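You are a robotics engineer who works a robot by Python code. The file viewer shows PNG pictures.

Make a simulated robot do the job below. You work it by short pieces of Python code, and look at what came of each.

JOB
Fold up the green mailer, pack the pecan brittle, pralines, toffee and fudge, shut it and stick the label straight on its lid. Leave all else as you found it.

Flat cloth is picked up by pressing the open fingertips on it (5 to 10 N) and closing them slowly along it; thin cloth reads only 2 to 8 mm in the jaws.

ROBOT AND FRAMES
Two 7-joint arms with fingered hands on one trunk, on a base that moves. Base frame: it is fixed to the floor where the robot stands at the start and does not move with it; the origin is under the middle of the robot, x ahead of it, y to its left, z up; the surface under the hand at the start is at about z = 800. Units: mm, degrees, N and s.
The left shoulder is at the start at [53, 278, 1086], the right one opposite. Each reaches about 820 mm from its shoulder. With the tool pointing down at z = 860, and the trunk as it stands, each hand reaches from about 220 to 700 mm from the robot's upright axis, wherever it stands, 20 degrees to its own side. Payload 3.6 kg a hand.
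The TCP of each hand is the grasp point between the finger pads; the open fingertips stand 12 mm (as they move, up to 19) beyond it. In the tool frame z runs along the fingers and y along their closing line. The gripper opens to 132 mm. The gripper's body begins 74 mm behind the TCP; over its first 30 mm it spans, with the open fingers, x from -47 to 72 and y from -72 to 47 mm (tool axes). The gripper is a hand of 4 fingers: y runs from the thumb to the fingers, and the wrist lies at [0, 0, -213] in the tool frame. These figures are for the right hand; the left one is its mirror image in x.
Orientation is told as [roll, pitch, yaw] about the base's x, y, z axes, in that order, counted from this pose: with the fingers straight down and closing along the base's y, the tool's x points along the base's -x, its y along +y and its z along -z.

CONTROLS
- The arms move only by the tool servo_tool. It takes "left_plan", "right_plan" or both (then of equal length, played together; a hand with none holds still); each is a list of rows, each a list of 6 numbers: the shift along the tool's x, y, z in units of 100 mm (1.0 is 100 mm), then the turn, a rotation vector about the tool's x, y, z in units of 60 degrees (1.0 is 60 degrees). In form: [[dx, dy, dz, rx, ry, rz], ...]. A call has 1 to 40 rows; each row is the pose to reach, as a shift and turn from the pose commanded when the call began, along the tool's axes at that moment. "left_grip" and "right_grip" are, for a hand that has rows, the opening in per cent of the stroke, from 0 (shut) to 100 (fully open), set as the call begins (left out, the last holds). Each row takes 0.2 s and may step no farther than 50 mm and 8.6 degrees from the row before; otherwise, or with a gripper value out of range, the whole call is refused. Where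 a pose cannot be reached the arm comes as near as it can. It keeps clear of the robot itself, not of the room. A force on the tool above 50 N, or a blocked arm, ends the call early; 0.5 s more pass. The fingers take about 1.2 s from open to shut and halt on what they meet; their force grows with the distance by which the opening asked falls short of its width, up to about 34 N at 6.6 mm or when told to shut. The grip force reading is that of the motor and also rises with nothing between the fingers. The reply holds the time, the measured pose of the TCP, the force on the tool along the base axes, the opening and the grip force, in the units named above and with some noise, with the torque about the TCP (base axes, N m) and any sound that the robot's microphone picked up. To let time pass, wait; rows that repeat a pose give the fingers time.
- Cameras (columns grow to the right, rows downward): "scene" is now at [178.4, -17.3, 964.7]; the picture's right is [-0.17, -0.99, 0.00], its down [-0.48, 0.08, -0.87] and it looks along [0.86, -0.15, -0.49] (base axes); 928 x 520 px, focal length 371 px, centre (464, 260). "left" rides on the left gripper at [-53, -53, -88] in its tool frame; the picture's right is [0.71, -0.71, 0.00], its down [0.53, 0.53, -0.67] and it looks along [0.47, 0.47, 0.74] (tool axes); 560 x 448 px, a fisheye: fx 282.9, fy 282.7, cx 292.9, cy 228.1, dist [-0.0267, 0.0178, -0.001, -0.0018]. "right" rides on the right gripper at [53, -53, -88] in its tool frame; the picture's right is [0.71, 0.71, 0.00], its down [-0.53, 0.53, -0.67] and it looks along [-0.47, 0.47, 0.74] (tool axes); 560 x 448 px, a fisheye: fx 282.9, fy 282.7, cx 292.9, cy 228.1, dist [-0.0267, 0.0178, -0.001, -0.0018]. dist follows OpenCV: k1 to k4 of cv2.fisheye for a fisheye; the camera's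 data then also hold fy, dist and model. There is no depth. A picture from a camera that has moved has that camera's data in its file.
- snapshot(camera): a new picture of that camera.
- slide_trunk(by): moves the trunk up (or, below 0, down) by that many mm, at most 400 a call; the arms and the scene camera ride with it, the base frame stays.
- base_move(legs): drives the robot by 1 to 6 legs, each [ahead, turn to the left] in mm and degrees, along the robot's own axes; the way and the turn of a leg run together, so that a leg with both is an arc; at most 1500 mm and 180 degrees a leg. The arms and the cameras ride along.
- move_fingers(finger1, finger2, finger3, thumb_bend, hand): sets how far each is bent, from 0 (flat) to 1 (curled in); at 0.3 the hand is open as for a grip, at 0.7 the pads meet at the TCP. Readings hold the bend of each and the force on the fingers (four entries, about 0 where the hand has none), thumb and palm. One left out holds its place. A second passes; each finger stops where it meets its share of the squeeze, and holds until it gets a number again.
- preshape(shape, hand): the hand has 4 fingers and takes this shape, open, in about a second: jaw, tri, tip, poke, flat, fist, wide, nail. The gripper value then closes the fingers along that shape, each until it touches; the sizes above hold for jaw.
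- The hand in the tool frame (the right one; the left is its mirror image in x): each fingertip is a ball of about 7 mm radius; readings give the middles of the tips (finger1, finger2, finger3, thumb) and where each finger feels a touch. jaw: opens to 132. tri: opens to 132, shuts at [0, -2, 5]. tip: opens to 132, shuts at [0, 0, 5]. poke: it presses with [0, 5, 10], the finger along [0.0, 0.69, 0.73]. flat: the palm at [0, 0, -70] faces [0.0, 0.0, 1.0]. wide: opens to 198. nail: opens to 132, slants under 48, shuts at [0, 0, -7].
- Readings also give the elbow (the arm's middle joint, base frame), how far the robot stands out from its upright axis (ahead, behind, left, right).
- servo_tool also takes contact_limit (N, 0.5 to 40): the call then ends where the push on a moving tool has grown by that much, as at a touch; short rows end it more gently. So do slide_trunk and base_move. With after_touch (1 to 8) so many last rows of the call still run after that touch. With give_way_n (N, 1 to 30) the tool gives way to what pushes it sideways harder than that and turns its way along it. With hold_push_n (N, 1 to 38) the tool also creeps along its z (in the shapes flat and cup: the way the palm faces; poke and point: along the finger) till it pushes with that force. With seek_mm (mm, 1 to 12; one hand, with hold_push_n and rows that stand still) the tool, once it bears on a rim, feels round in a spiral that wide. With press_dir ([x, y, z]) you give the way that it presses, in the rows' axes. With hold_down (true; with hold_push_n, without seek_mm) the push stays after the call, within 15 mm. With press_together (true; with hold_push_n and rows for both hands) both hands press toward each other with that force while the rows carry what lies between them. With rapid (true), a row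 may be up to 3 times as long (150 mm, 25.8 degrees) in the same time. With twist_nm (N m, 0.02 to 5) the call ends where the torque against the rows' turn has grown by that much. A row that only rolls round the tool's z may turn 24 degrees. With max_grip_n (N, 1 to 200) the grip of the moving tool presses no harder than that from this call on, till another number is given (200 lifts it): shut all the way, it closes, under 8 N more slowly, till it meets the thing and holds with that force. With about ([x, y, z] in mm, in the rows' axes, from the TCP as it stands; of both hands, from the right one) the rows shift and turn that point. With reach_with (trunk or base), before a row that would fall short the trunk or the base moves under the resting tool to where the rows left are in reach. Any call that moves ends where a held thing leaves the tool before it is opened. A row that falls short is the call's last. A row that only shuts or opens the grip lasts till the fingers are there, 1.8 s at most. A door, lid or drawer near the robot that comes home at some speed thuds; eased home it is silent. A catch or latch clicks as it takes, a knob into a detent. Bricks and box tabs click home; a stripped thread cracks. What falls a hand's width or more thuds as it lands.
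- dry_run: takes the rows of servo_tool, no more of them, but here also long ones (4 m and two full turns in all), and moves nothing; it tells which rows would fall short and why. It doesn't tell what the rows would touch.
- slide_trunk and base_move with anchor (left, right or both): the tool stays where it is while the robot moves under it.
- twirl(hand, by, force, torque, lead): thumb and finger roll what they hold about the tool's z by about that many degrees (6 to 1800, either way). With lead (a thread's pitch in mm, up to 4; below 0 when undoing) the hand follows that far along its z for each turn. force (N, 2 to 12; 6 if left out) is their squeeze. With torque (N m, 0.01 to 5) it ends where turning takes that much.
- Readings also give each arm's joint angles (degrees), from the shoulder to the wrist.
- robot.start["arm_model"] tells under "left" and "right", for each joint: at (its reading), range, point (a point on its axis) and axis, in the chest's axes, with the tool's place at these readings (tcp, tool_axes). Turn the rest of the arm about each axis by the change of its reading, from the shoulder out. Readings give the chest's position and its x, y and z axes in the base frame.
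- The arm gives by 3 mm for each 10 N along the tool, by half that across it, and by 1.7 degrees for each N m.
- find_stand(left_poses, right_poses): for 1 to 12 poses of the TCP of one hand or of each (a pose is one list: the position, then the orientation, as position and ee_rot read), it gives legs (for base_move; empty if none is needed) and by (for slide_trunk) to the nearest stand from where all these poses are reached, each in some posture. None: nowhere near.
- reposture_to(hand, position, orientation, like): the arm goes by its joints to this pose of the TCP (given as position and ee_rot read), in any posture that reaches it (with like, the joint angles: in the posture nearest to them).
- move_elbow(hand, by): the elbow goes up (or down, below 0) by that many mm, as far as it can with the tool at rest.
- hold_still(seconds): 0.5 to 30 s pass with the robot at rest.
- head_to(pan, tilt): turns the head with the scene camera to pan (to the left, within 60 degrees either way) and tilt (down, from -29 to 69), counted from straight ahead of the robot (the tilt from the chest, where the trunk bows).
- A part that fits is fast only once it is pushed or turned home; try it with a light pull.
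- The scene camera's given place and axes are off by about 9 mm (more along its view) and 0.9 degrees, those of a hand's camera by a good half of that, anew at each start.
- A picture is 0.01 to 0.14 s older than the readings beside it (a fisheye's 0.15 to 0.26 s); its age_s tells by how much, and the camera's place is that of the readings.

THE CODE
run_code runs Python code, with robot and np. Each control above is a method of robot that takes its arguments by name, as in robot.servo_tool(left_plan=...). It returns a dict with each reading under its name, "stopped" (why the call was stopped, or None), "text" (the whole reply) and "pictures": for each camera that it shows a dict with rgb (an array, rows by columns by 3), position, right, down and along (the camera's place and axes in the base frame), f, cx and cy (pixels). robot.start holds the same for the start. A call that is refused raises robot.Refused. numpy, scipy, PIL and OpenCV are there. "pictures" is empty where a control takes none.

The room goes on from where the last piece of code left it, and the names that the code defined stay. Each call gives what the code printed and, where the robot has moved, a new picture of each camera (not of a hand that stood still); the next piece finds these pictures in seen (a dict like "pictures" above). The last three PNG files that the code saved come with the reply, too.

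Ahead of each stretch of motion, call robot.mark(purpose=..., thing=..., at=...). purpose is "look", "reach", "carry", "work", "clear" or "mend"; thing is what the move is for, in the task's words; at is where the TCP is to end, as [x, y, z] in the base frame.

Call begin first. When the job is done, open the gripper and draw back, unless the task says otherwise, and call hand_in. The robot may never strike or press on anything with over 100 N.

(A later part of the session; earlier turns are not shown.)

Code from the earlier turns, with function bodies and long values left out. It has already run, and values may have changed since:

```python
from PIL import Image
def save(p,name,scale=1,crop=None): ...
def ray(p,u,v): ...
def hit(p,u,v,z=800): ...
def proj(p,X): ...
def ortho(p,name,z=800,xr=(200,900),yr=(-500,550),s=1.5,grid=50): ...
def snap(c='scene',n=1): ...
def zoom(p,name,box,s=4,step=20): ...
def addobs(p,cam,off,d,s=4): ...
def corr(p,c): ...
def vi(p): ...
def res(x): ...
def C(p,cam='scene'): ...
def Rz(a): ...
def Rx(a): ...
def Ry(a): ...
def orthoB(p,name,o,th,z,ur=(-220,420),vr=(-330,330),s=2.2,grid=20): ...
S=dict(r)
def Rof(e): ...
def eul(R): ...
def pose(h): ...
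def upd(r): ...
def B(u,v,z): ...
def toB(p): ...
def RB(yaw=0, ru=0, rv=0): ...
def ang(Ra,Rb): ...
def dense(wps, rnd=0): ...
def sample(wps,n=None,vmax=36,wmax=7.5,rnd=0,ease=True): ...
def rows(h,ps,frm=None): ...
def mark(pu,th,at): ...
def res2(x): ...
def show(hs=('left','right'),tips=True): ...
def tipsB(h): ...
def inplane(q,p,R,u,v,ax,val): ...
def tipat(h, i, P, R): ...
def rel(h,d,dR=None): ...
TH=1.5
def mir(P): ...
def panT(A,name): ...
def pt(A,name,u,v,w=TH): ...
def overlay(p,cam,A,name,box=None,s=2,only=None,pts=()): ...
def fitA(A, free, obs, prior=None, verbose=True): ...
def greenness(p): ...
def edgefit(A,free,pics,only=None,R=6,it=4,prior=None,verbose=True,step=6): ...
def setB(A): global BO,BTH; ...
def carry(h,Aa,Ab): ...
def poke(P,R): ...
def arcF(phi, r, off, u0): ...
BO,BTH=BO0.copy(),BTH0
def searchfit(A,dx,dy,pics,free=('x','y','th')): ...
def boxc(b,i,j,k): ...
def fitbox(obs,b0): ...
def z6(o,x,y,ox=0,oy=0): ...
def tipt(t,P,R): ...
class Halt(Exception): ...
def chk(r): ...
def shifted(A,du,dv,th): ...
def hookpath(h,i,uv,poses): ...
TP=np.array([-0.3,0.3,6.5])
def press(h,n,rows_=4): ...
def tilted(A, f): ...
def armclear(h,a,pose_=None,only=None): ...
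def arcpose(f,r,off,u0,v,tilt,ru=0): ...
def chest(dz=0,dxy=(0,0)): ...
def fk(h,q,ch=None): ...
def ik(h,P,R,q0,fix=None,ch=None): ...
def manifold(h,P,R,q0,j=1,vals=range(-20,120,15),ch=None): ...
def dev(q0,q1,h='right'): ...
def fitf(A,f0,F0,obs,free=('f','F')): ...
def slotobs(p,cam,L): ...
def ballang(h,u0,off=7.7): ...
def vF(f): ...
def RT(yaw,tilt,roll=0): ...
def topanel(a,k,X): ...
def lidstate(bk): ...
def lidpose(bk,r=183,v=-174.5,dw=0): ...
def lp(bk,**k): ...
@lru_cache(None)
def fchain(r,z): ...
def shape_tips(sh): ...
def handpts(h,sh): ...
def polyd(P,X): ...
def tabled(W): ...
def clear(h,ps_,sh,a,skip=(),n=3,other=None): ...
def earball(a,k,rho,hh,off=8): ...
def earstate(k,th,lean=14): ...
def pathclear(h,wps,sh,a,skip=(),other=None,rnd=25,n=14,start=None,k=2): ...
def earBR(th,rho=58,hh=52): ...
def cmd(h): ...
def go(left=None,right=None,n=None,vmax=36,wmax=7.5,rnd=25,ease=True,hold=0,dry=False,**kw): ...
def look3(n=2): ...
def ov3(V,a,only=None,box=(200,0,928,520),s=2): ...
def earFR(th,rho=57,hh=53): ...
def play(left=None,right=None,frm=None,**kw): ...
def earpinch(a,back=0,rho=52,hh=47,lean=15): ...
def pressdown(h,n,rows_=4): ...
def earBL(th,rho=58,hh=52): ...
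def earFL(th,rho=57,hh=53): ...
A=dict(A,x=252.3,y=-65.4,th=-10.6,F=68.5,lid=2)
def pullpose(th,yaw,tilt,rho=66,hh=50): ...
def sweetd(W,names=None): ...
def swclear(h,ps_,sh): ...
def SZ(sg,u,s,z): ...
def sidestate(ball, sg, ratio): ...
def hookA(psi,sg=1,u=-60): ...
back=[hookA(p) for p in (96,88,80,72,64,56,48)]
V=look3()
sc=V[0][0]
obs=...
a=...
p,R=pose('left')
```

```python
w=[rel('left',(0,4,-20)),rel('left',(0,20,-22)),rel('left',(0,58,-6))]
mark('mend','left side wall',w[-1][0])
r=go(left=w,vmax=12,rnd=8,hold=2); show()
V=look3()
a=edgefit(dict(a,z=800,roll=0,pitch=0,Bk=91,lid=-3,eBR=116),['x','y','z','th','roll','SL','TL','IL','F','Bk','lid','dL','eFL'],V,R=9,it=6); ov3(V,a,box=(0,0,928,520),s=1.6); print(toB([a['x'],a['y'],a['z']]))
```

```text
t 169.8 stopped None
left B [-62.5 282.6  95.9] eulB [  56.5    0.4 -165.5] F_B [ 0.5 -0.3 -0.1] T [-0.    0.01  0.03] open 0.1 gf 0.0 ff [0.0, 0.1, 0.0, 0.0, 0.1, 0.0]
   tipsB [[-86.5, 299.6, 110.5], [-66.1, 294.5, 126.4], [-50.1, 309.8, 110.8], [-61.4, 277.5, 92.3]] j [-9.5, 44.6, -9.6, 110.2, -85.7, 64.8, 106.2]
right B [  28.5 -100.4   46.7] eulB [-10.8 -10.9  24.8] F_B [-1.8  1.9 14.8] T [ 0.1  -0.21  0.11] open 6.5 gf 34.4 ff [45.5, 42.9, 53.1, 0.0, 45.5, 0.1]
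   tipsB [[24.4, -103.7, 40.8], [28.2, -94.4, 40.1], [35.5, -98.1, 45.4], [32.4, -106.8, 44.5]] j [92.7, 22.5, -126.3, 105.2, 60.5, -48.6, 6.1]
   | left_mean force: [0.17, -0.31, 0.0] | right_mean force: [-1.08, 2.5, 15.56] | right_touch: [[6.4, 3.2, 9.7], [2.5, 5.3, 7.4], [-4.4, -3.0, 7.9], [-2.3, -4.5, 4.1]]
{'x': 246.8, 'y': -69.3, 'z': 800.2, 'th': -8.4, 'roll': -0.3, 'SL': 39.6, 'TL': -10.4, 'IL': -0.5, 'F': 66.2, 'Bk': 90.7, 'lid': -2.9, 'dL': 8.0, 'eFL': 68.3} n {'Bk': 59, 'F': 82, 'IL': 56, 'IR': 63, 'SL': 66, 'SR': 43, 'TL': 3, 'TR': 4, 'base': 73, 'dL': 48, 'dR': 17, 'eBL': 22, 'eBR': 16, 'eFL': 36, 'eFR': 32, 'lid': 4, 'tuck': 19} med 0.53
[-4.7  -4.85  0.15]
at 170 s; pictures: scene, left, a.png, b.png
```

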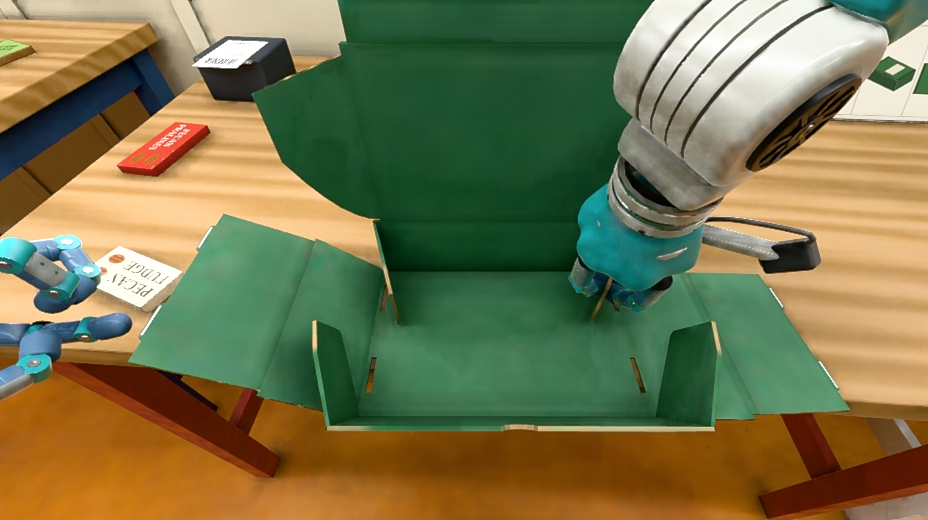

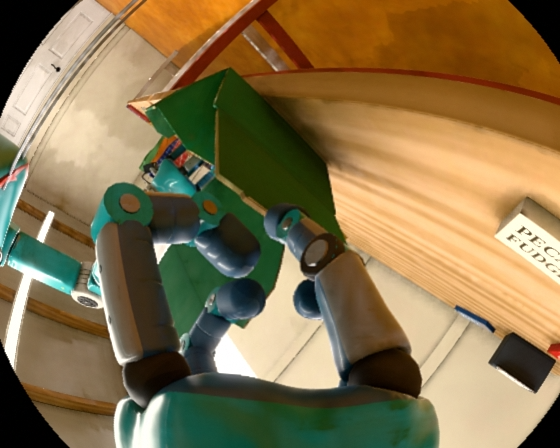

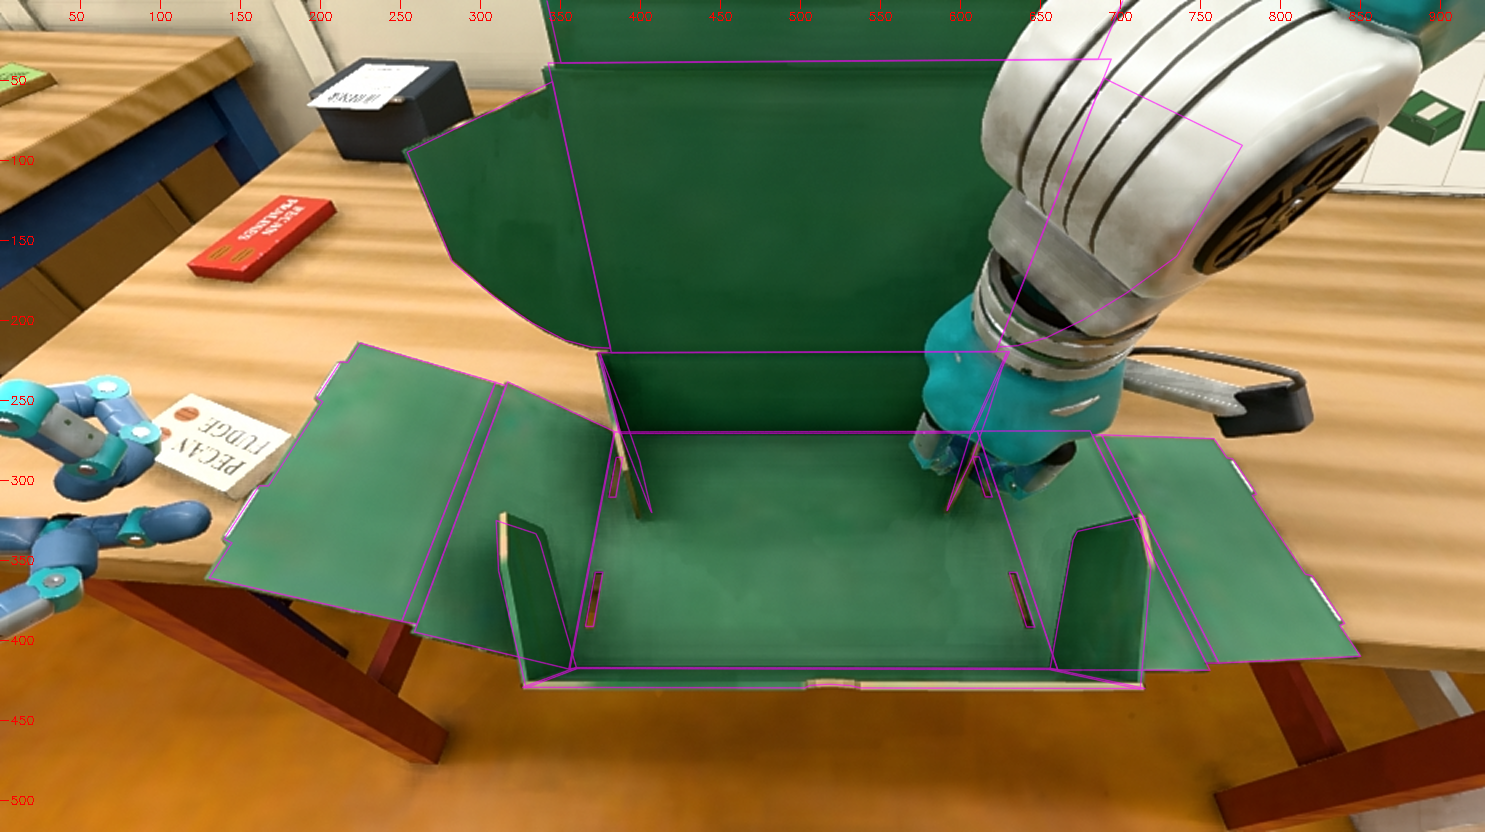

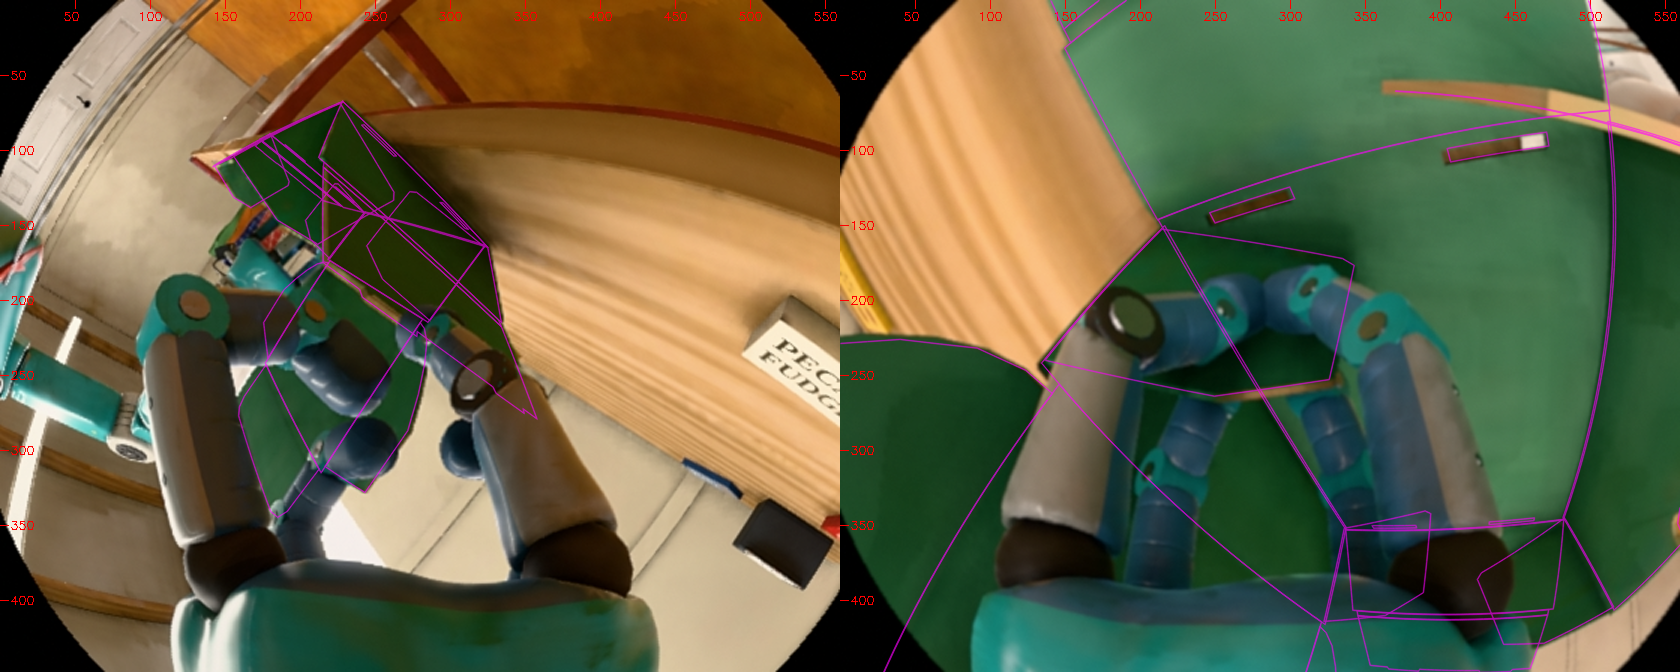

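```python
A=dict(a,z=800,roll=0,pitch=0,TL=-6,IL=-5,eBL=106,eFL=70); setB(A)
Rh=('right',pose('right'),0)
for v in (-290,-190,0,190,290):
    f=lambda u:(0.22*B(u,v,0)[1]+216.7-B(u,v,0)[0]); print(v,'edge u',round(-f(0)/(f(1)-f(0)),1))
def flappush(f):
    a=dict(A,lid=A['lid']+f*(-18-A['lid']),dL=A['dL']+f*(-8-A['dL']))
    return poke(pt(a,'dL',268,168,TH+7),RT(218,64)),a
for f in (-0.3,0,0.5,1):
    ps_,a=flappush(f); print(f,toB(ps_[0]+ps_[1]@TP).round(0),clear('left',ps_,'poke',a if f>=0 else A,skip=[('tip3','dL')],other=Rh,n=3))
Lw=[poke(B(-40,262,140),RT(202,58)),poke(B(20,200,182),RT(214,63)),flappush(-0.3)[0]]
pathclear('left',Lw,'poke',A,n=7,k=2,other=Rh)
print(go(left=Lw+[flappush(1)[0]],dry=True))
print(toB(cmd('right')[0]),toB(pose('right')[0]))
```

```text
-290 edge u -64.8
-190 edge u -57.8
0 edge u -44.4
190 edge u -31.0
290 edge u -23.9
-0.3 [ 56. 165. 188.] [(15.2, 'dL', 'f3l2'), (49.2, 'lid', 'tip3'), (62.8, 'tuck', 'f1l2')]
0 [ 69. 166. 189.] [(2.3, 'dL', 'f3l2'), (45.5, 'lid', 'tip3'), (58.8, 'tuck', 'f1l2')]
0.5 [ 90. 168. 188.] [(2.9, 'dL', 'f3l2'), (45.6, 'lid', 'tip3'), (59.8, 'tuck', 'f1l2')]
1 [112. 169. 184.] [(3.3, 'dL', 'f3l2'), (45.6, 'lid', 'tip3'), (59.9, 'tuck', 'f1l2')]
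  0 [-44. 278. 121.] [(20.1, 'IL', 'tip3'), (94.3, 'TL', 'tip3')]
  1 [-37. 263. 143.] [(39.6, 'IL', 'f3l2'), (100.2, 'TL', 'tip3')]
  2 [-21. 245. 158.] [(52.5, 'IL', 'f3l1'), (99.7, 'dL', 'tip3')]
  3 [ -4. 227. 170.] [(64.7, 'IL', 'f3l1'), (75.9, 'dL', 'tip3')]
  4 [ 14. 209. 181.] [(52.4, 'dL', 'tip3'), (69.4, 'IL', 'cam')]
  5 [ 33. 189. 187.] [(29.8, 'dL', 'tip3'), (70.6, 'IL', 'cam')]
  6 [ 52. 170. 190.] [(12.5, 'dL', 'tip3'), (49.2, 'lid', 'tip3')]
every row is in reach
left fingertips at the last pose, as now bent (base frame): [[351.0, 98.0, 999.0], [372.0, 100.0, 1016.0], [384.0, 117.0, 999.0], [382.0, 82.0, 984.0]]
[ 26.96 -99.14  41.02] [ 29.51 -96.73  46.7 ]
at 170 s; pictures: scene
```

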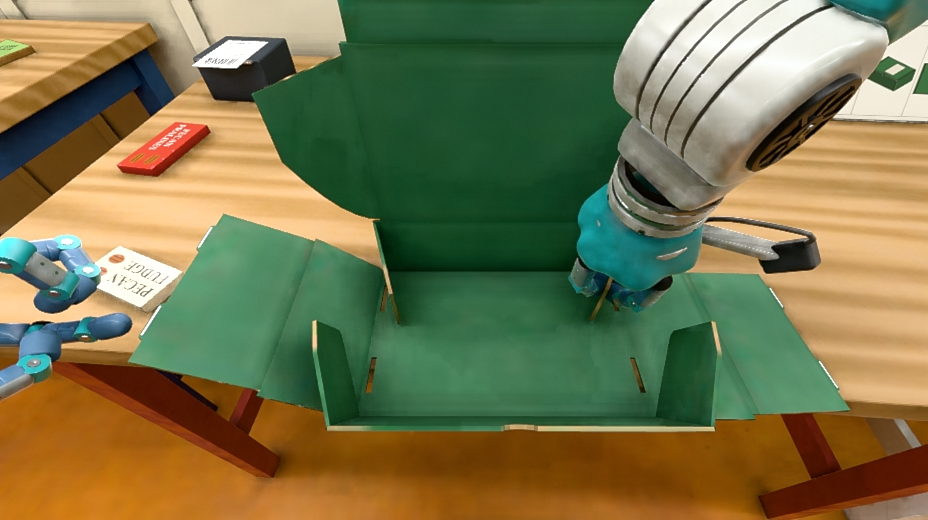

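```python
mark('mend','back left ear and left dust flap',flappush(1)[0][0])
s1=sample([cmd('left')]+Lw,vmax=30); n=len(s1)
Re=rel('right',(2.5,0,5)); sr=sample([cmd('right'),Re],3,ease=False)
chk(play(left=s1,right=sr)); show(tips=False)
pE=snap('scene')
pressdown('right',13,5); show(('right',),tips=False)
chk(go(left=[flappush(0)[0],flappush(0.5)[0],flappush(1)[0]],vmax=14,rnd=0,hold=2)); show(tips=False)
V=look3()
a=edgefit(dict(A,lid=-18,dL=-8,eBL=88),['x','y','th','SL','TL','IL','F','Bk','lid','dL'],V,R=9,it=6); ov3(V,a,box=(0,0,928,520),s=1.6); print(toB([a['x'],a['y'],a['z']]))
Image.fromarray(pE['rgb']).save('c.png')
```

```text
t 172.8 stopped None
left B [ 51.3 169.8 191.1] eulB [  63.8   -0.1 -141.9] F_B [-0.4 -0.2  0.3] T [0.02 0.02 0.02] open 0.1 gf 0.1 ff [0.0, 0.0, 0.1, 0.1, 0.0, 0.0]
right B [ 34.6 -97.   52.4] eulB [-10.4 -10.1  22.5] F_B [-1.1 -0.3  0.1] T [ 0.1   0.05 -0.01] open 6.4 gf 34.5 ff [43.2, 45.0, 41.0, 0.1, 39.3, 0.0]
   | right_touch: [[5.5, 3.3, 9.0], [2.9, 5.3, 8.4], [-4.0, -3.3, 6.8], [-1.9, -4.5, 4.5]]
t 174.3 stopped None
right B [ 32.4 -95.2  47.5] eulB [-10.7 -10.7  22.3] F_B [-2.6 -0.9 12.7] T [ 0.17 -0.21 -0.11] open 6.4 gf 33.7 ff [39.3, 48.3, 42.6, 0.0, 49.7, 0.0]
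   | left_mean force: [0.03, 0.09, 0.38] | right_mean force: [-2.72, -0.66, 9.67] | right_touch: [[5.2, 2.7, 7.6], [2.8, 5.6, 8.3], [-4.0, -2.7, 6.4], [-2.2, -5.7, 3.6]]
t 177.0 stopped None
left B [107.5 172.2 187.5] eulB [  63.9   -0.1 -141.9] F_B [-1.2  0.8 -0.3] T [-0.02 -0.01  0.  ] open 0.1 gf 0.0 ff [0.1, 0.0, 0.1, 0.1, 1.4, 0.1]
right B [ 34.3 -96.7  46.5] eulB [-10.6 -10.8  22.4] F_B [-1.  -1.2 11.1] T [ 0.13 -0.21 -0.07] open 6.4 gf 34.5 ff [40.7, 48.9, 43.3, 0.1, 49.2, 0.0]
   | left_mean force: [-1.15, 0.34, -0.07] | left_touch: [-, -, -, [3.8, 0.5, 12.8]] | right_mean force: [-1.67, -0.88, 12.19] | right_touch: [[5.2, 3.3, 8.9], [2.6, 4.8, 9.8], [-4.7, -2.9, 6.9], [-1.7, -4.5, 4.0]]
{'x': 259.2, 'y': -66.2, 'th': -12.4, 'SL': 43.6, 'TL': 31.2, 'IL': -9.4, 'F': 68.6, 'Bk': 88.5, 'lid': -4.5, 'dL': -5.4} n {'Bk': 15, 'F': 75, 'IL': 16, 'IR': 46, 'SL': 32, 'SR': 34, 'TL': 4, 'TR': 2, 'base': 44, 'dL': 48, 'dR': 10, 'eBL': 14, 'eBR': 7, 'eFL': 10, 'eFR': 24, 'lid': 1, 'tuck': 0} med 0.87
[11.87  4.84  0.  ]
at 177 s; pictures: scene, right, left, a.png, b.png, c.png
```

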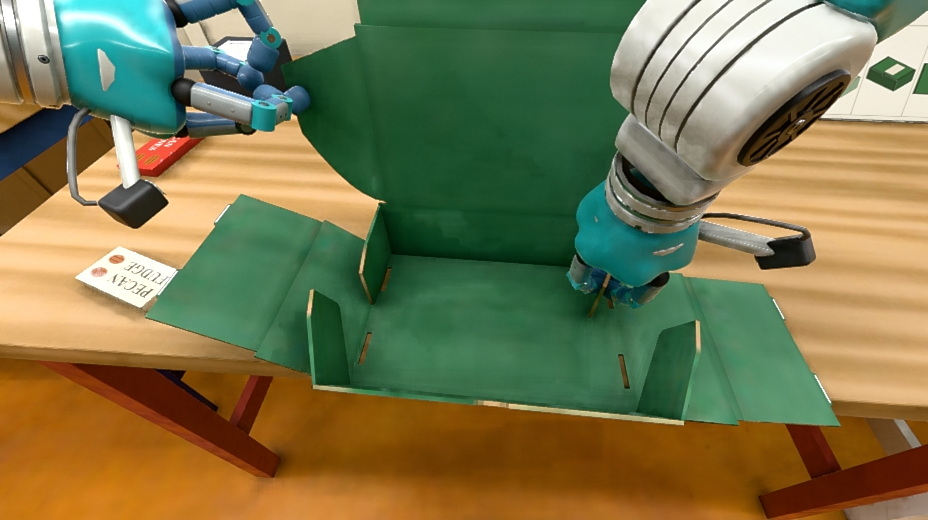

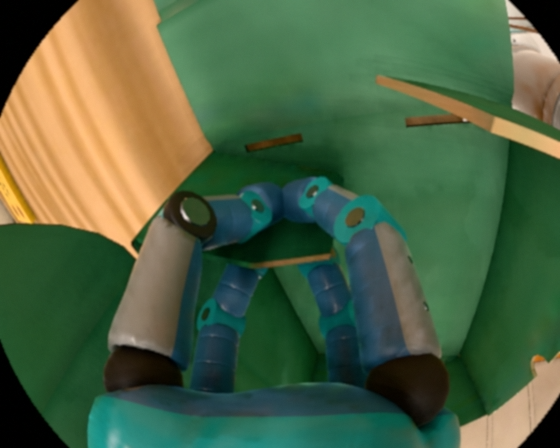

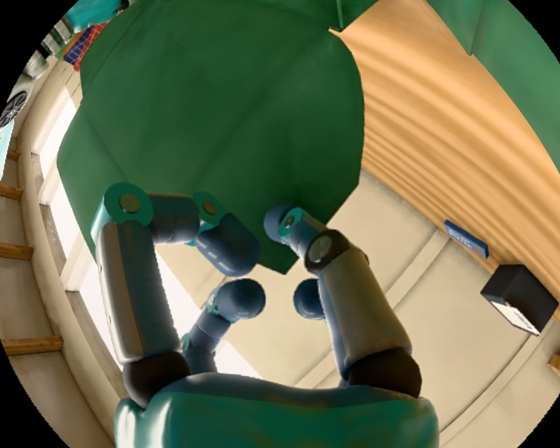

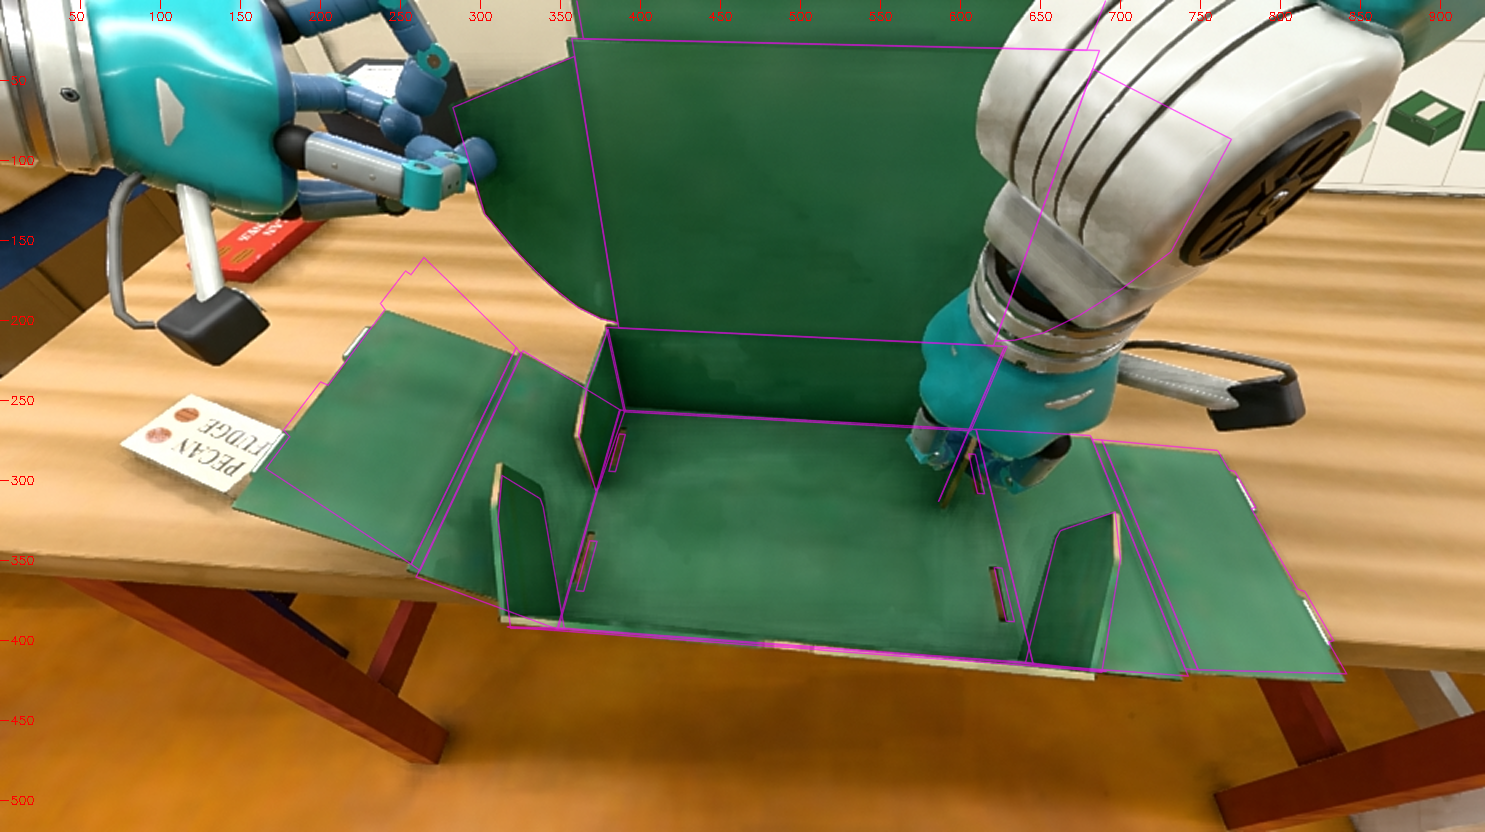

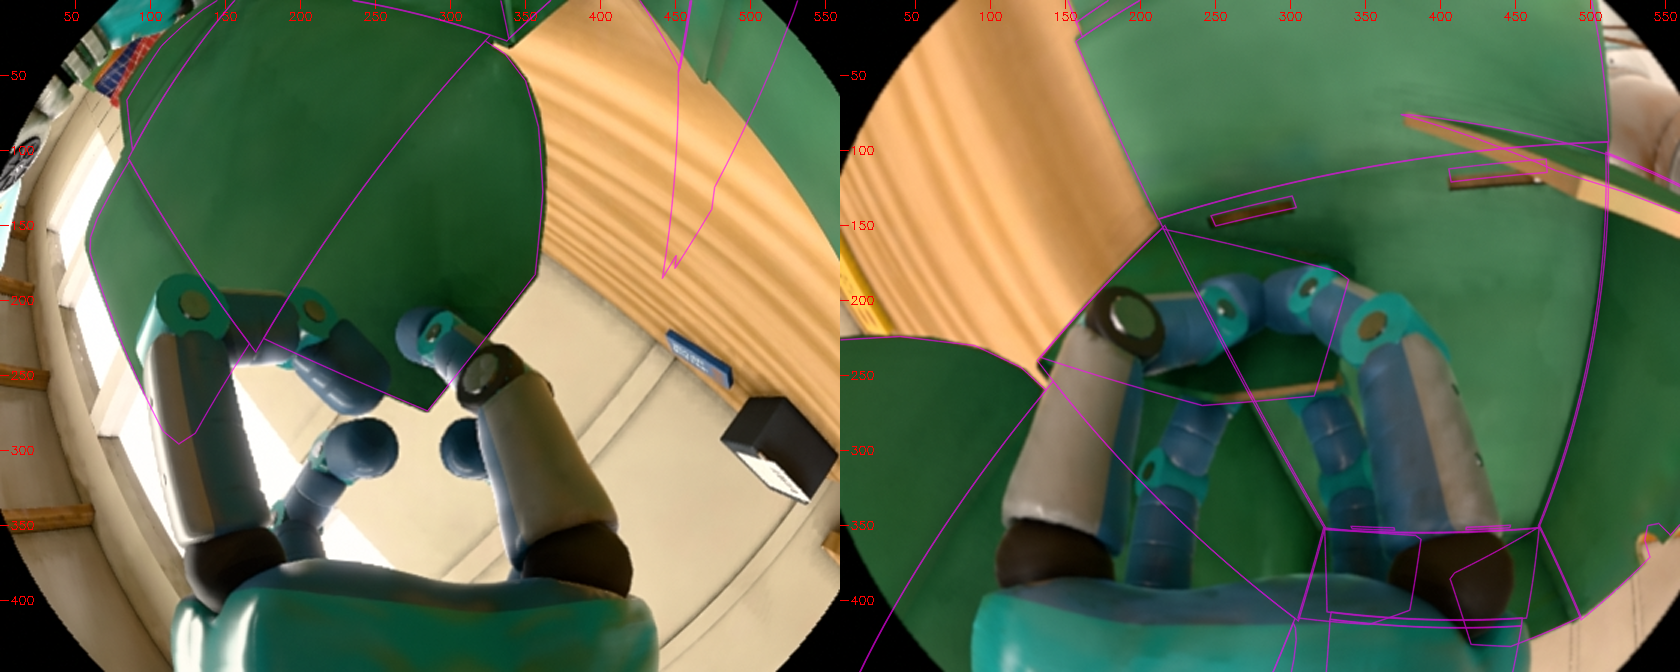

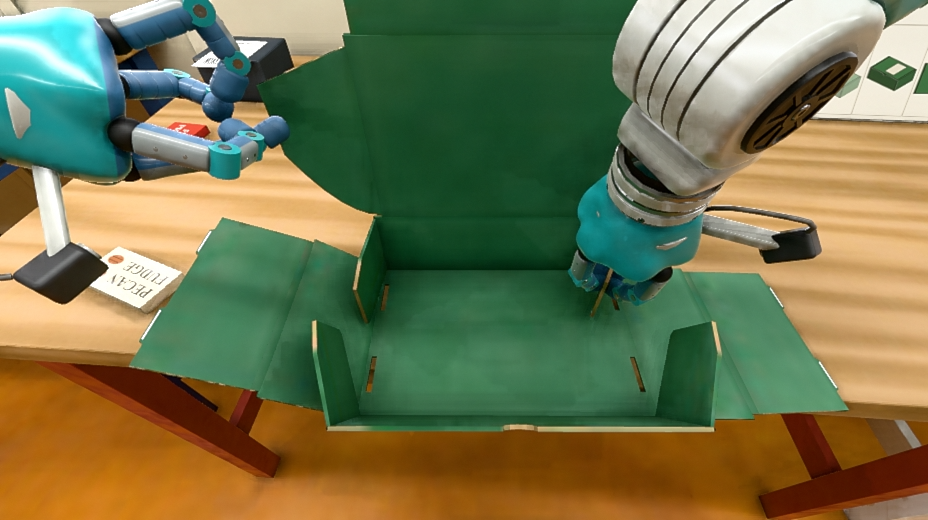

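```python
a=edgefit(dict(a,th=-13.3,SL=41,TL=-6,IL=-5,eBR=111),['x','y','th','SL','IL','F','Bk','lid','dL'],V,R=7,it=6)
A=dict(a,eBL=87); setB(A)
Lw=[poke(B(62,176,186),RT(216,64)),poke(B(-15,275,150),RT(202,60)),poke(B(-44,292,88),RT(192,58))]
pathclear('left',Lw,'poke',dict(A,lid=-3,dL=-3),n=7,k=1); print(swclear('left',Lw[-1],'poke'))
mark('reach','left side wall',Lw[-1][0])
chk(go(left=Lw,vmax=32)); show(tips=False)
V=look3()
a=edgefit(dict(A,lid=-3,dL=-3),['x','y','th','SL','IL','F','Bk','lid','dL'],V,R=7,it=6); ov3(V,a,box=(0,0,928,520),s=1.6); print(toB([a['x'],a['y'],a['z']]))
```

```text
{'x': 262.0, 'y': -64.7, 'th': -13.6, 'SL': 37.4, 'IL': -6.4, 'F': 66.7, 'Bk': 89.5, 'lid': -2.6, 'dL': -3.9} n {'Bk': 17, 'F': 38, 'IL': 54, 'IR': 46, 'SL': 25, 'SR': 37, 'TL': 2, 'TR': 2, 'base': 25, 'dL': 50, 'dR': 33, 'eBL': 19, 'eBR': 11, 'eFL': 18, 'eFR': 16, 'lid': 6, 'tuck': 4} med 0.53
  0 [ 58. 185. 186.] [(21.0, 'dL', 'tip3')]
  1 [ 38. 208. 179.] [(45.5, 'dL', 'tip3')]
  2 [ 19. 233. 170.] [(72.4, 'IL', 'f3l1')]
  3 [  0. 258. 161.] [(64.5, 'IL', 'f3l2')]
  4 [-18. 279. 146.] [(52.0, 'IL', 'f3l2')]
  5 [-32. 290. 120.] [(28.6, 'IL', 'tip3')]
  6 [-45. 298.  91.] [(18.6, 'IL', 'tip3')]
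(75.2, 'f3l1')
t 179.3 stopped None
left B [-44.2 297.4  89.2] eulB [  58.3    0.  -168. ] F_B [0.6 0.2 0. ] T [ 0.   -0.01 -0.05] open 0.1 gf 0.1 ff [0.0, 0.0, 0.0, 0.0, 0.1, 0.1]
right B [  29.3 -101.2   46.5] eulB [-10.6 -10.7  27.6] F_B [-1.7 -0.4 11.9] T [ 0.16 -0.18 -0.05] open 6.4 gf 34.0 ff [40.9, 48.9, 43.2, 0.0, 49.3, 0.1]
   | right_touch: [[4.5, 2.5, 8.0], [2.9, 4.1, 9.2], [-3.8, -2.5, 7.7], [-1.6, -4.8, 3.7]]
{'x': 264.0, 'y': -65.4, 'th': -13.5, 'SL': 35.1, 'IL': -2.3, 'F': 65.6, 'Bk': 92.9, 'lid': -5.4, 'dL': 1.5} n {'Bk': 29, 'F': 93, 'IL': 50, 'IR': 63, 'SL': 59, 'SR': 47, 'TL': 2, 'TR': 5, 'base': 93, 'dL': 36, 'dR': 12, 'eBL': 27, 'eBR': 8, 'eFL': 33, 'eFR': 39, 'lid': 3, 'tuck': 11} med 1.04
[ 2.1  -0.18  0.  ]
at 179 s; pictures: scene, left, a.png, b.png
```

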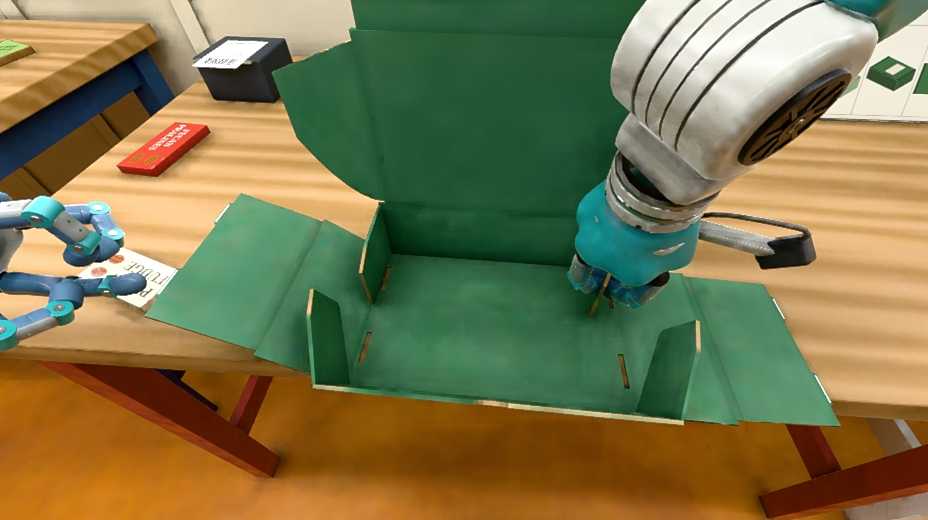

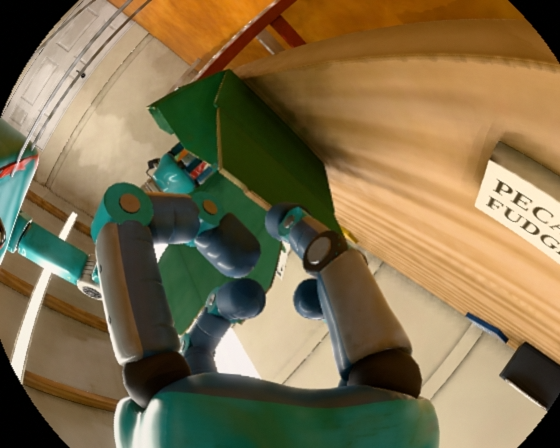

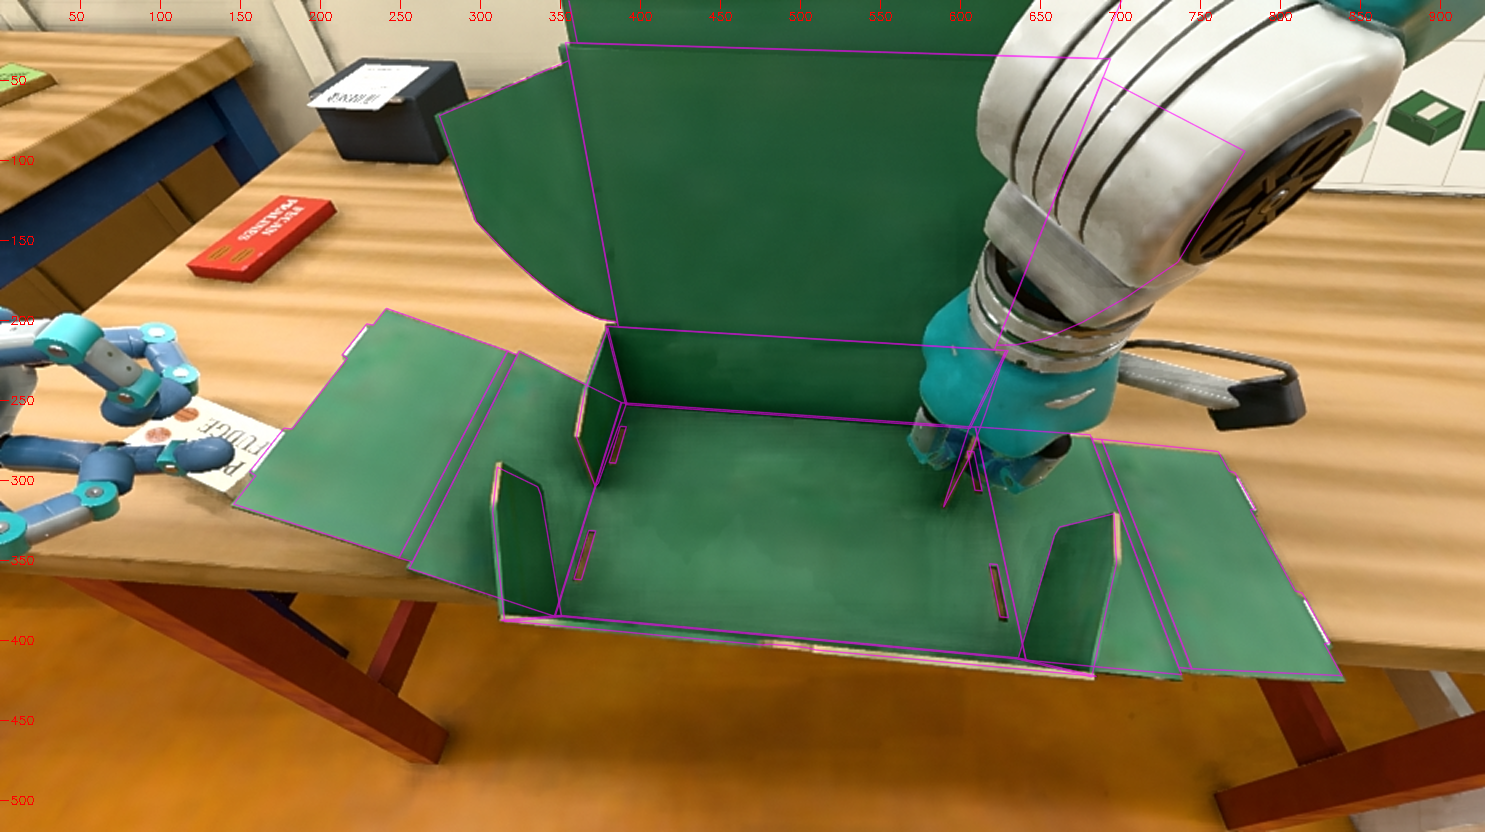

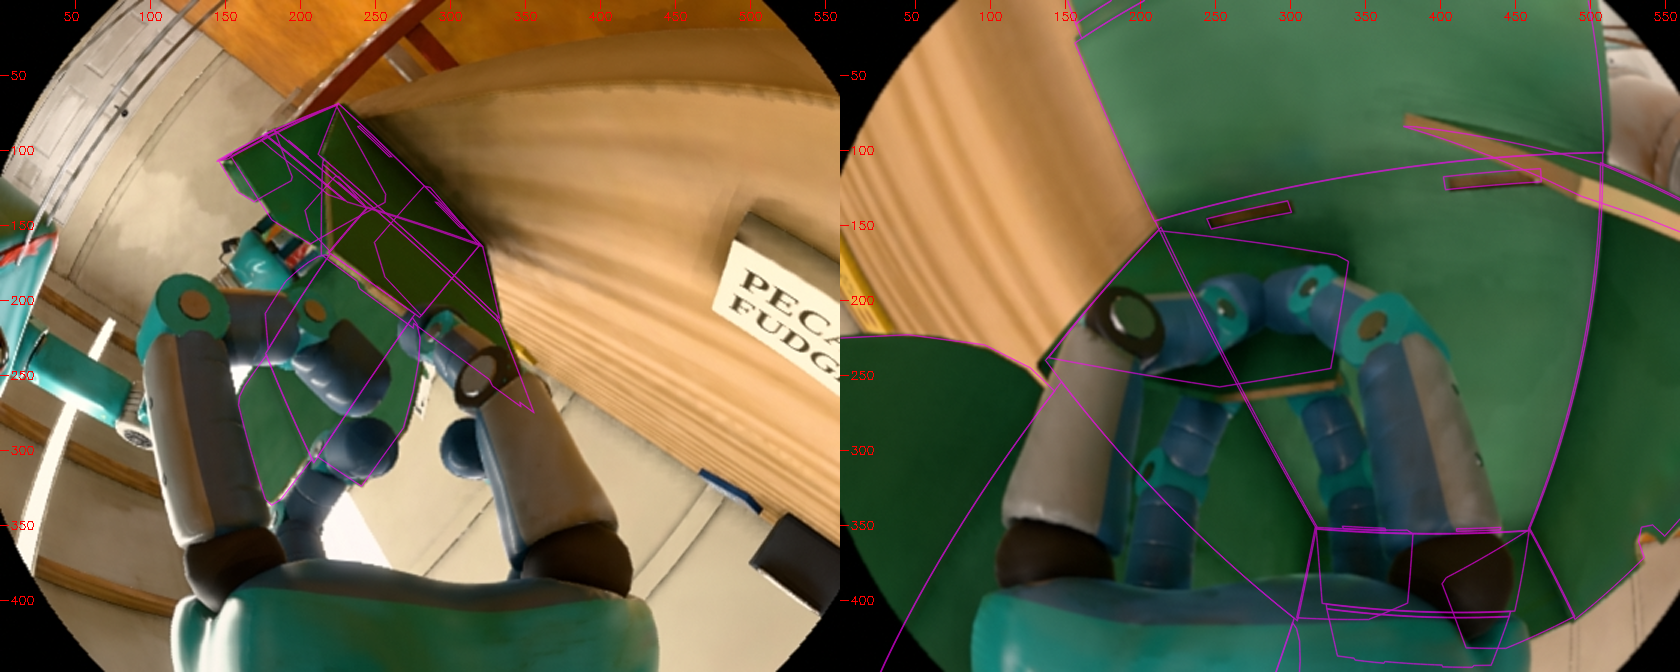

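```python
A=dict(a,x=263.2,y=-65.1,th=-13.5,Bk=91.3,lid=-3.8,dL=0,SL=36,TL=-4,IL=-4,F=66); setB(A)
Rh=('right',pose('right'),0)
print('end',toB(pt(A,'IL',-44,287,0)).round(1))
def pk(sg,u,s,z,t,yaw=10): return poke(SZ(sg,u,s,z),RT(180+yaw if sg>0 else -yaw,t))
PA=[(-140,68,60),(-118,72,61),(-98,97,62),(-68,118,62),(-35,126,62),(-8,122,58),(14,109,52),(28,94,43)]
WA=[pk(1,-42,s,z,t) for s,z,t in PA]
for ps_ in WA[1:]:
    b=ps_[0]+ps_[1]@TP
    for ratio in (-0.1,0.9):
        a=sidestate(b,1,ratio); a['eFL']=88; print(ratio,toB(b).round(0),'S',a['SL'],'phi',round(2*a['TL']),'from end',round(287-topanel(a,'IL',b)[1]),clear('left',ps_,'poke',a,skip=[('tip3','IL')],other=Rh,n=3))
pathclear('left',WA[:2],'poke',A,n=5,k=2,rnd=8)
print(go(left=WA,dry=True))
```

```text
end [-44.  262.6  84.9]
-0.1 [-42. 245.  72.] S 36.0 phi -4 from end 22 [(-0.2, 'IL', 'f0l2'), (46.1, 'TL', 'tip3'), (52.5, 'SL', 'tip3')]
0.9 [-42. 245.  72.] S 25.0 phi 22 from end 22 [(4.4, 'IL', 'tip1'), (46.4, 'TL', 'tip3'), (52.9, 'SL', 'tip3')]
-0.1 [-42. 225.  97.] S 49.5 phi -5 from end 23 [(3.5, 'IL', 'tip1'), (45.7, 'TL', 'tip3'), (52.1, 'SL', 'tip3')]
0.9 [-42. 225.  97.] S 34.5 phi 31 from end 21 [(5.0, 'IL', 'f3l2'), (47.6, 'TL', 'tip3'), (54.1, 'SL', 'tip3')]
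-0.1 [-42. 195. 118.] S 66.0 phi -7 from end 24 [(4.3, 'IL', 'f1l2'), (44.2, 'TL', 'tip3'), (50.6, 'SL', 'tip3')]
0.9 [-42. 195. 118.] S 91 phi 109 from end 158 [(68.9, 'eFL', 'tip3'), (71.9, 'SL', 'tip3'), (71.9, 'TL', 'tip3')]
-0.1 [-42. 162. 126.] S 81.0 phi -8 from end 29 [(3.6, 'IL', 'f1l2'), (39.0, 'TL', 'tip3'), (45.3, 'SL', 'tip3')]
0.9 [-42. 162. 126.] S 91 phi 128 from end 136 [(46.9, 'eFL', 'tip3'), (51.7, 'SL', 'tip3'), (51.7, 'TL', 'tip3')]
-0.1 [-42. 135. 122.] S 91 phi -3 from end 39 [(2.3, 'IL', 'f1l2'), (29.9, 'TL', 'tip3'), (30.3, 'eFL', 'tip3')]
0.9 [-42. 135. 122.] S 91 phi 148 from end 119 [(30.3, 'eFL', 'tip3'), (36.2, 'SL', 'tip3'), (36.2, 'TL', 'tip3')]
-0.1 [-42. 113. 109.] S 91 phi 40 from end 51 [(4.5, 'IL', 'f3l2'), (16.3, 'eFL', 'f3l2'), (16.4, 'TL', 'f3l2')]
0.9 [-42. 113. 109.] S 78.0 phi 70 from end 38 [(2.6, 'IL', 'f3l2'), (16.3, 'eFL', 'f3l2'), (19.0, 'TL', 'f3l1')]
-0.1 [-42.  99.  94.] S 91 phi 63 from end 51 [(-5.9, 'IL', 'f3l2'), (6.0, 'TL', 'f3l2'), (6.1, 'eFL', 'f3l1')]
0.9 [-42.  99.  94.] S 91.0 phi 82 from end 52 [(1.2, 'IL', 'f3l2'), (6.1, 'eFL', 'f3l1'), (6.3, 'TL', 'f3l2')]
  0 [-44. 289.  83.] [(11.8, 'IL', 'tip3'), (71.0, 'table', 'f3l1')]
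  1 [-43. 281.  77.] [(8.6, 'IL', 'tip3'), (64.7, 'table', 'f3l1')]
  2 [-43. 271.  72.] [(7.8, 'IL', 'tip3'), (60.0, 'table', 'f3l1')]
  3 [-43. 261.  73.] [(2.4, 'IL', 'tip3'), (55.1, 'TL', 'tip3')]
  4 [-43. 251.  75.] [(-4.2, 'IL', 'f0l2'), (46.1, 'TL', 'tip3')]
every row is in reach
left fingertips at the last pose, as now bent (base frame): [[228.0, 65.0, 917.0], [246.0, 50.0, 930.0], [266.0, 63.0, 917.0], [245.0, 42.0, 893.0]]
at 179 s; pictures: scene
```

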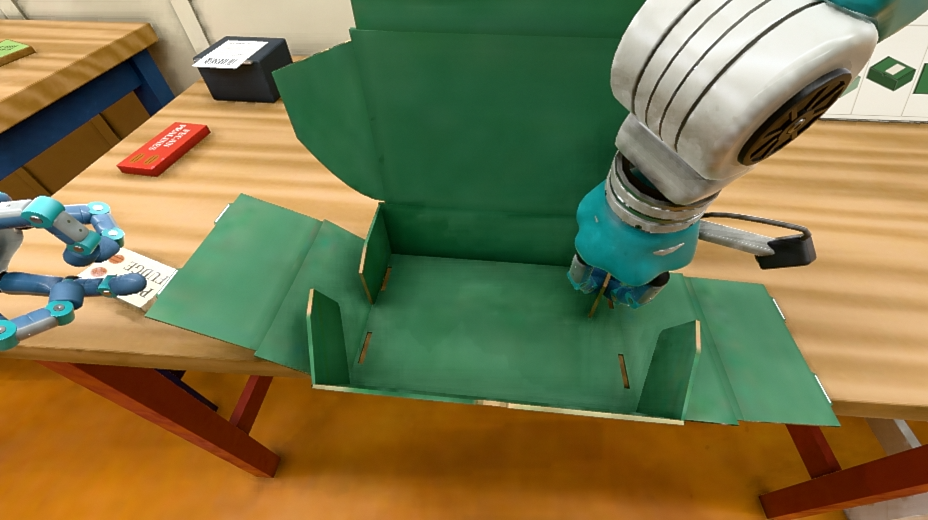

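```python
PA=[(-142,66,62),(-127,71,64),(-107,98,66),(-73,120,66),(-37,128,64),(-8,123,59),(14,110,52),(28,96,42)]
WA=[pk(1,-42,s,z,t) for s,z,t in PA]
for ps_ in WA[1:5]:
    b=ps_[0]+ps_[1]@TP; a=sidestate(b,1,-0.1); a['eFL']=88; print(toB(b).round(0),'S',a['SL'],'from end',round(287-topanel(a,'IL',b)[1]),clear('left',ps_,'poke',a,skip=[('tip3','IL')],n=2),clear('left',ps_,'poke',a,skip=[('','IL'),('','TL'),('','SL')],n=1),swclear('left',ps_,'poke'))
mark('work','fold the left side wall up and its inner wall over',WA[-1][0])
chk(go(left=WA[:4],vmax=20,rnd=10)); show(('left',),tips=False)
p1=snap('scene')
r=go(left=WA[4:],vmax=10,rnd=10,contact_limit=4,hold=2); show()
V=look3()
Image.fromarray(p1['rgb']).save('c.png')
b=pose('left')[0]+pose('left')[1]@TP
a=edgefit(dict(sidestate(b,1,0.3),eFL=88),['x','y','th','SL','TL','IL','F'],V,R=9,it=6,prior={'SL':30,'TL':30,'IL':30}); ov3(V,a,box=(0,0,928,520),s=1.6); print(toB([a['x'],a['y'],a['z']]))
```

```text
[-42. 254.  71.] S 33.5 from end 15 [(3.5, 'IL', 'f3l2'), (53.3, 'TL', 'tip3')] [(59.3, 'table', 'f3l1')] (62.3, 'palm')
[-42. 234.  98.] S 47.5 from end 15 [(4.7, 'IL', 'f3l2'), (52.9, 'TL', 'tip3')] [(84.4, 'table', 'cam')] (88.4, 'palm')
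[-42. 200. 120.] S 64.5 from end 20 [(5.6, 'IL', 'f3l2'), (48.4, 'TL', 'tip3')] [(74.2, 'eFL', 'tip3')] (120.5, 'f3l0')
[-42. 164. 128.] S 80.0 from end 27 [(5.1, 'IL', 'f3l2'), (41.2, 'TL', 'tip3')] [(49.7, 'eFL', 'tip3')] (146.7, 'body')
t 181.3 stopped None
left B [-44.1 204.7 121.9] eulB [  65.8    0.5 -169.9] F_B [ 0.5 -0.5 -1.6] T [ 0.    0.   -0.01] open 0.1 gf 0.0 ff [0.0, 0.0, 0.0, 0.0, 0.7, 0.0]
   | left_touch: [-, -, -, [-0.9, 5.2, 8.5]] | right_touch: [[5.3, 2.6, 8.4], [3.0, 5.9, 9.2], [-4.6, -2.9, 7.1], [-2.2, -4.4, 3.8]]
t 185.4 stopped stopped in row 11 (left hand): the force on the tool changed by as much as was asked; the commanded pose now lies on the row's line, as far along as the tool got
left B [-43.1 129.3 119.2] eulB [  54.9    0.  -170.1] F_B [0.3 1.8 1.6] T [-0.    0.02  0.  ] open 0.1 gf 0.2 ff [0.0, 0.1, 0.0, 0.1, 2.8, 0.1]
   tipsB [[-65.5, 147.7, 134.5], [-45.4, 140.7, 150.1], [-28.4, 155.0, 134.6], [-42.6, 126.1, 116.8]] j [8.0, 32.1, -25.6, 113.1, -104.5, 67.1, 126.6]
right B [  27.9 -101.3   46.4] eulB [-10.5 -10.8  27.5] F_B [-1.2 -1.4 13.2] T [ 0.18 -0.16 -0.05] open 6.4 gf 34.3 ff [41.7, 49.8, 42.9, 0.1, 49.1, 0.1]
   tipsB [[23.9, -104.8, 40.5], [27.2, -95.3, 39.8], [34.8, -98.7, 45.1], [32.0, -107.6, 44.1]] j [92.5, 22.6, -126.1, 104.3, 61.4, -48.3, 5.1]
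   | left_touch: [-, -, -, [-3.5, 0.5, 11.6]] | right_touch: [[5.8, 3.1, 7.7], [2.6, 4.6, 9.5], [-3.9, -2.9, 7.5], [-2.0, -5.2, 3.7]] | stopped in row 11 (left hand): the force on the tool changed by as much as was asked; the commanded pose now lies on the row's line, as far along as the tool got
{'x': 262.7, 'y': -63.6, 'th': -13.8, 'SL': 83.9, 'TL': 32.5, 'IL': 1.4, 'F': 68.9} n {'Bk': 11, 'F': 86, 'IL': 29, 'IR': 54, 'SL': 66, 'SR': 38, 'TL': 22, 'TR': 4, 'base': 59, 'dL': 40, 'dR': 12, 'eBL': 12, 'eBR': 10, 'eFL': 30, 'eFR': 44, 'lid': 2, 'tuck': 2} med 0.65
[-0.8   1.34  0.  ]
at 185 s; pictures: scene, left, c.png, a.png, b.png
```

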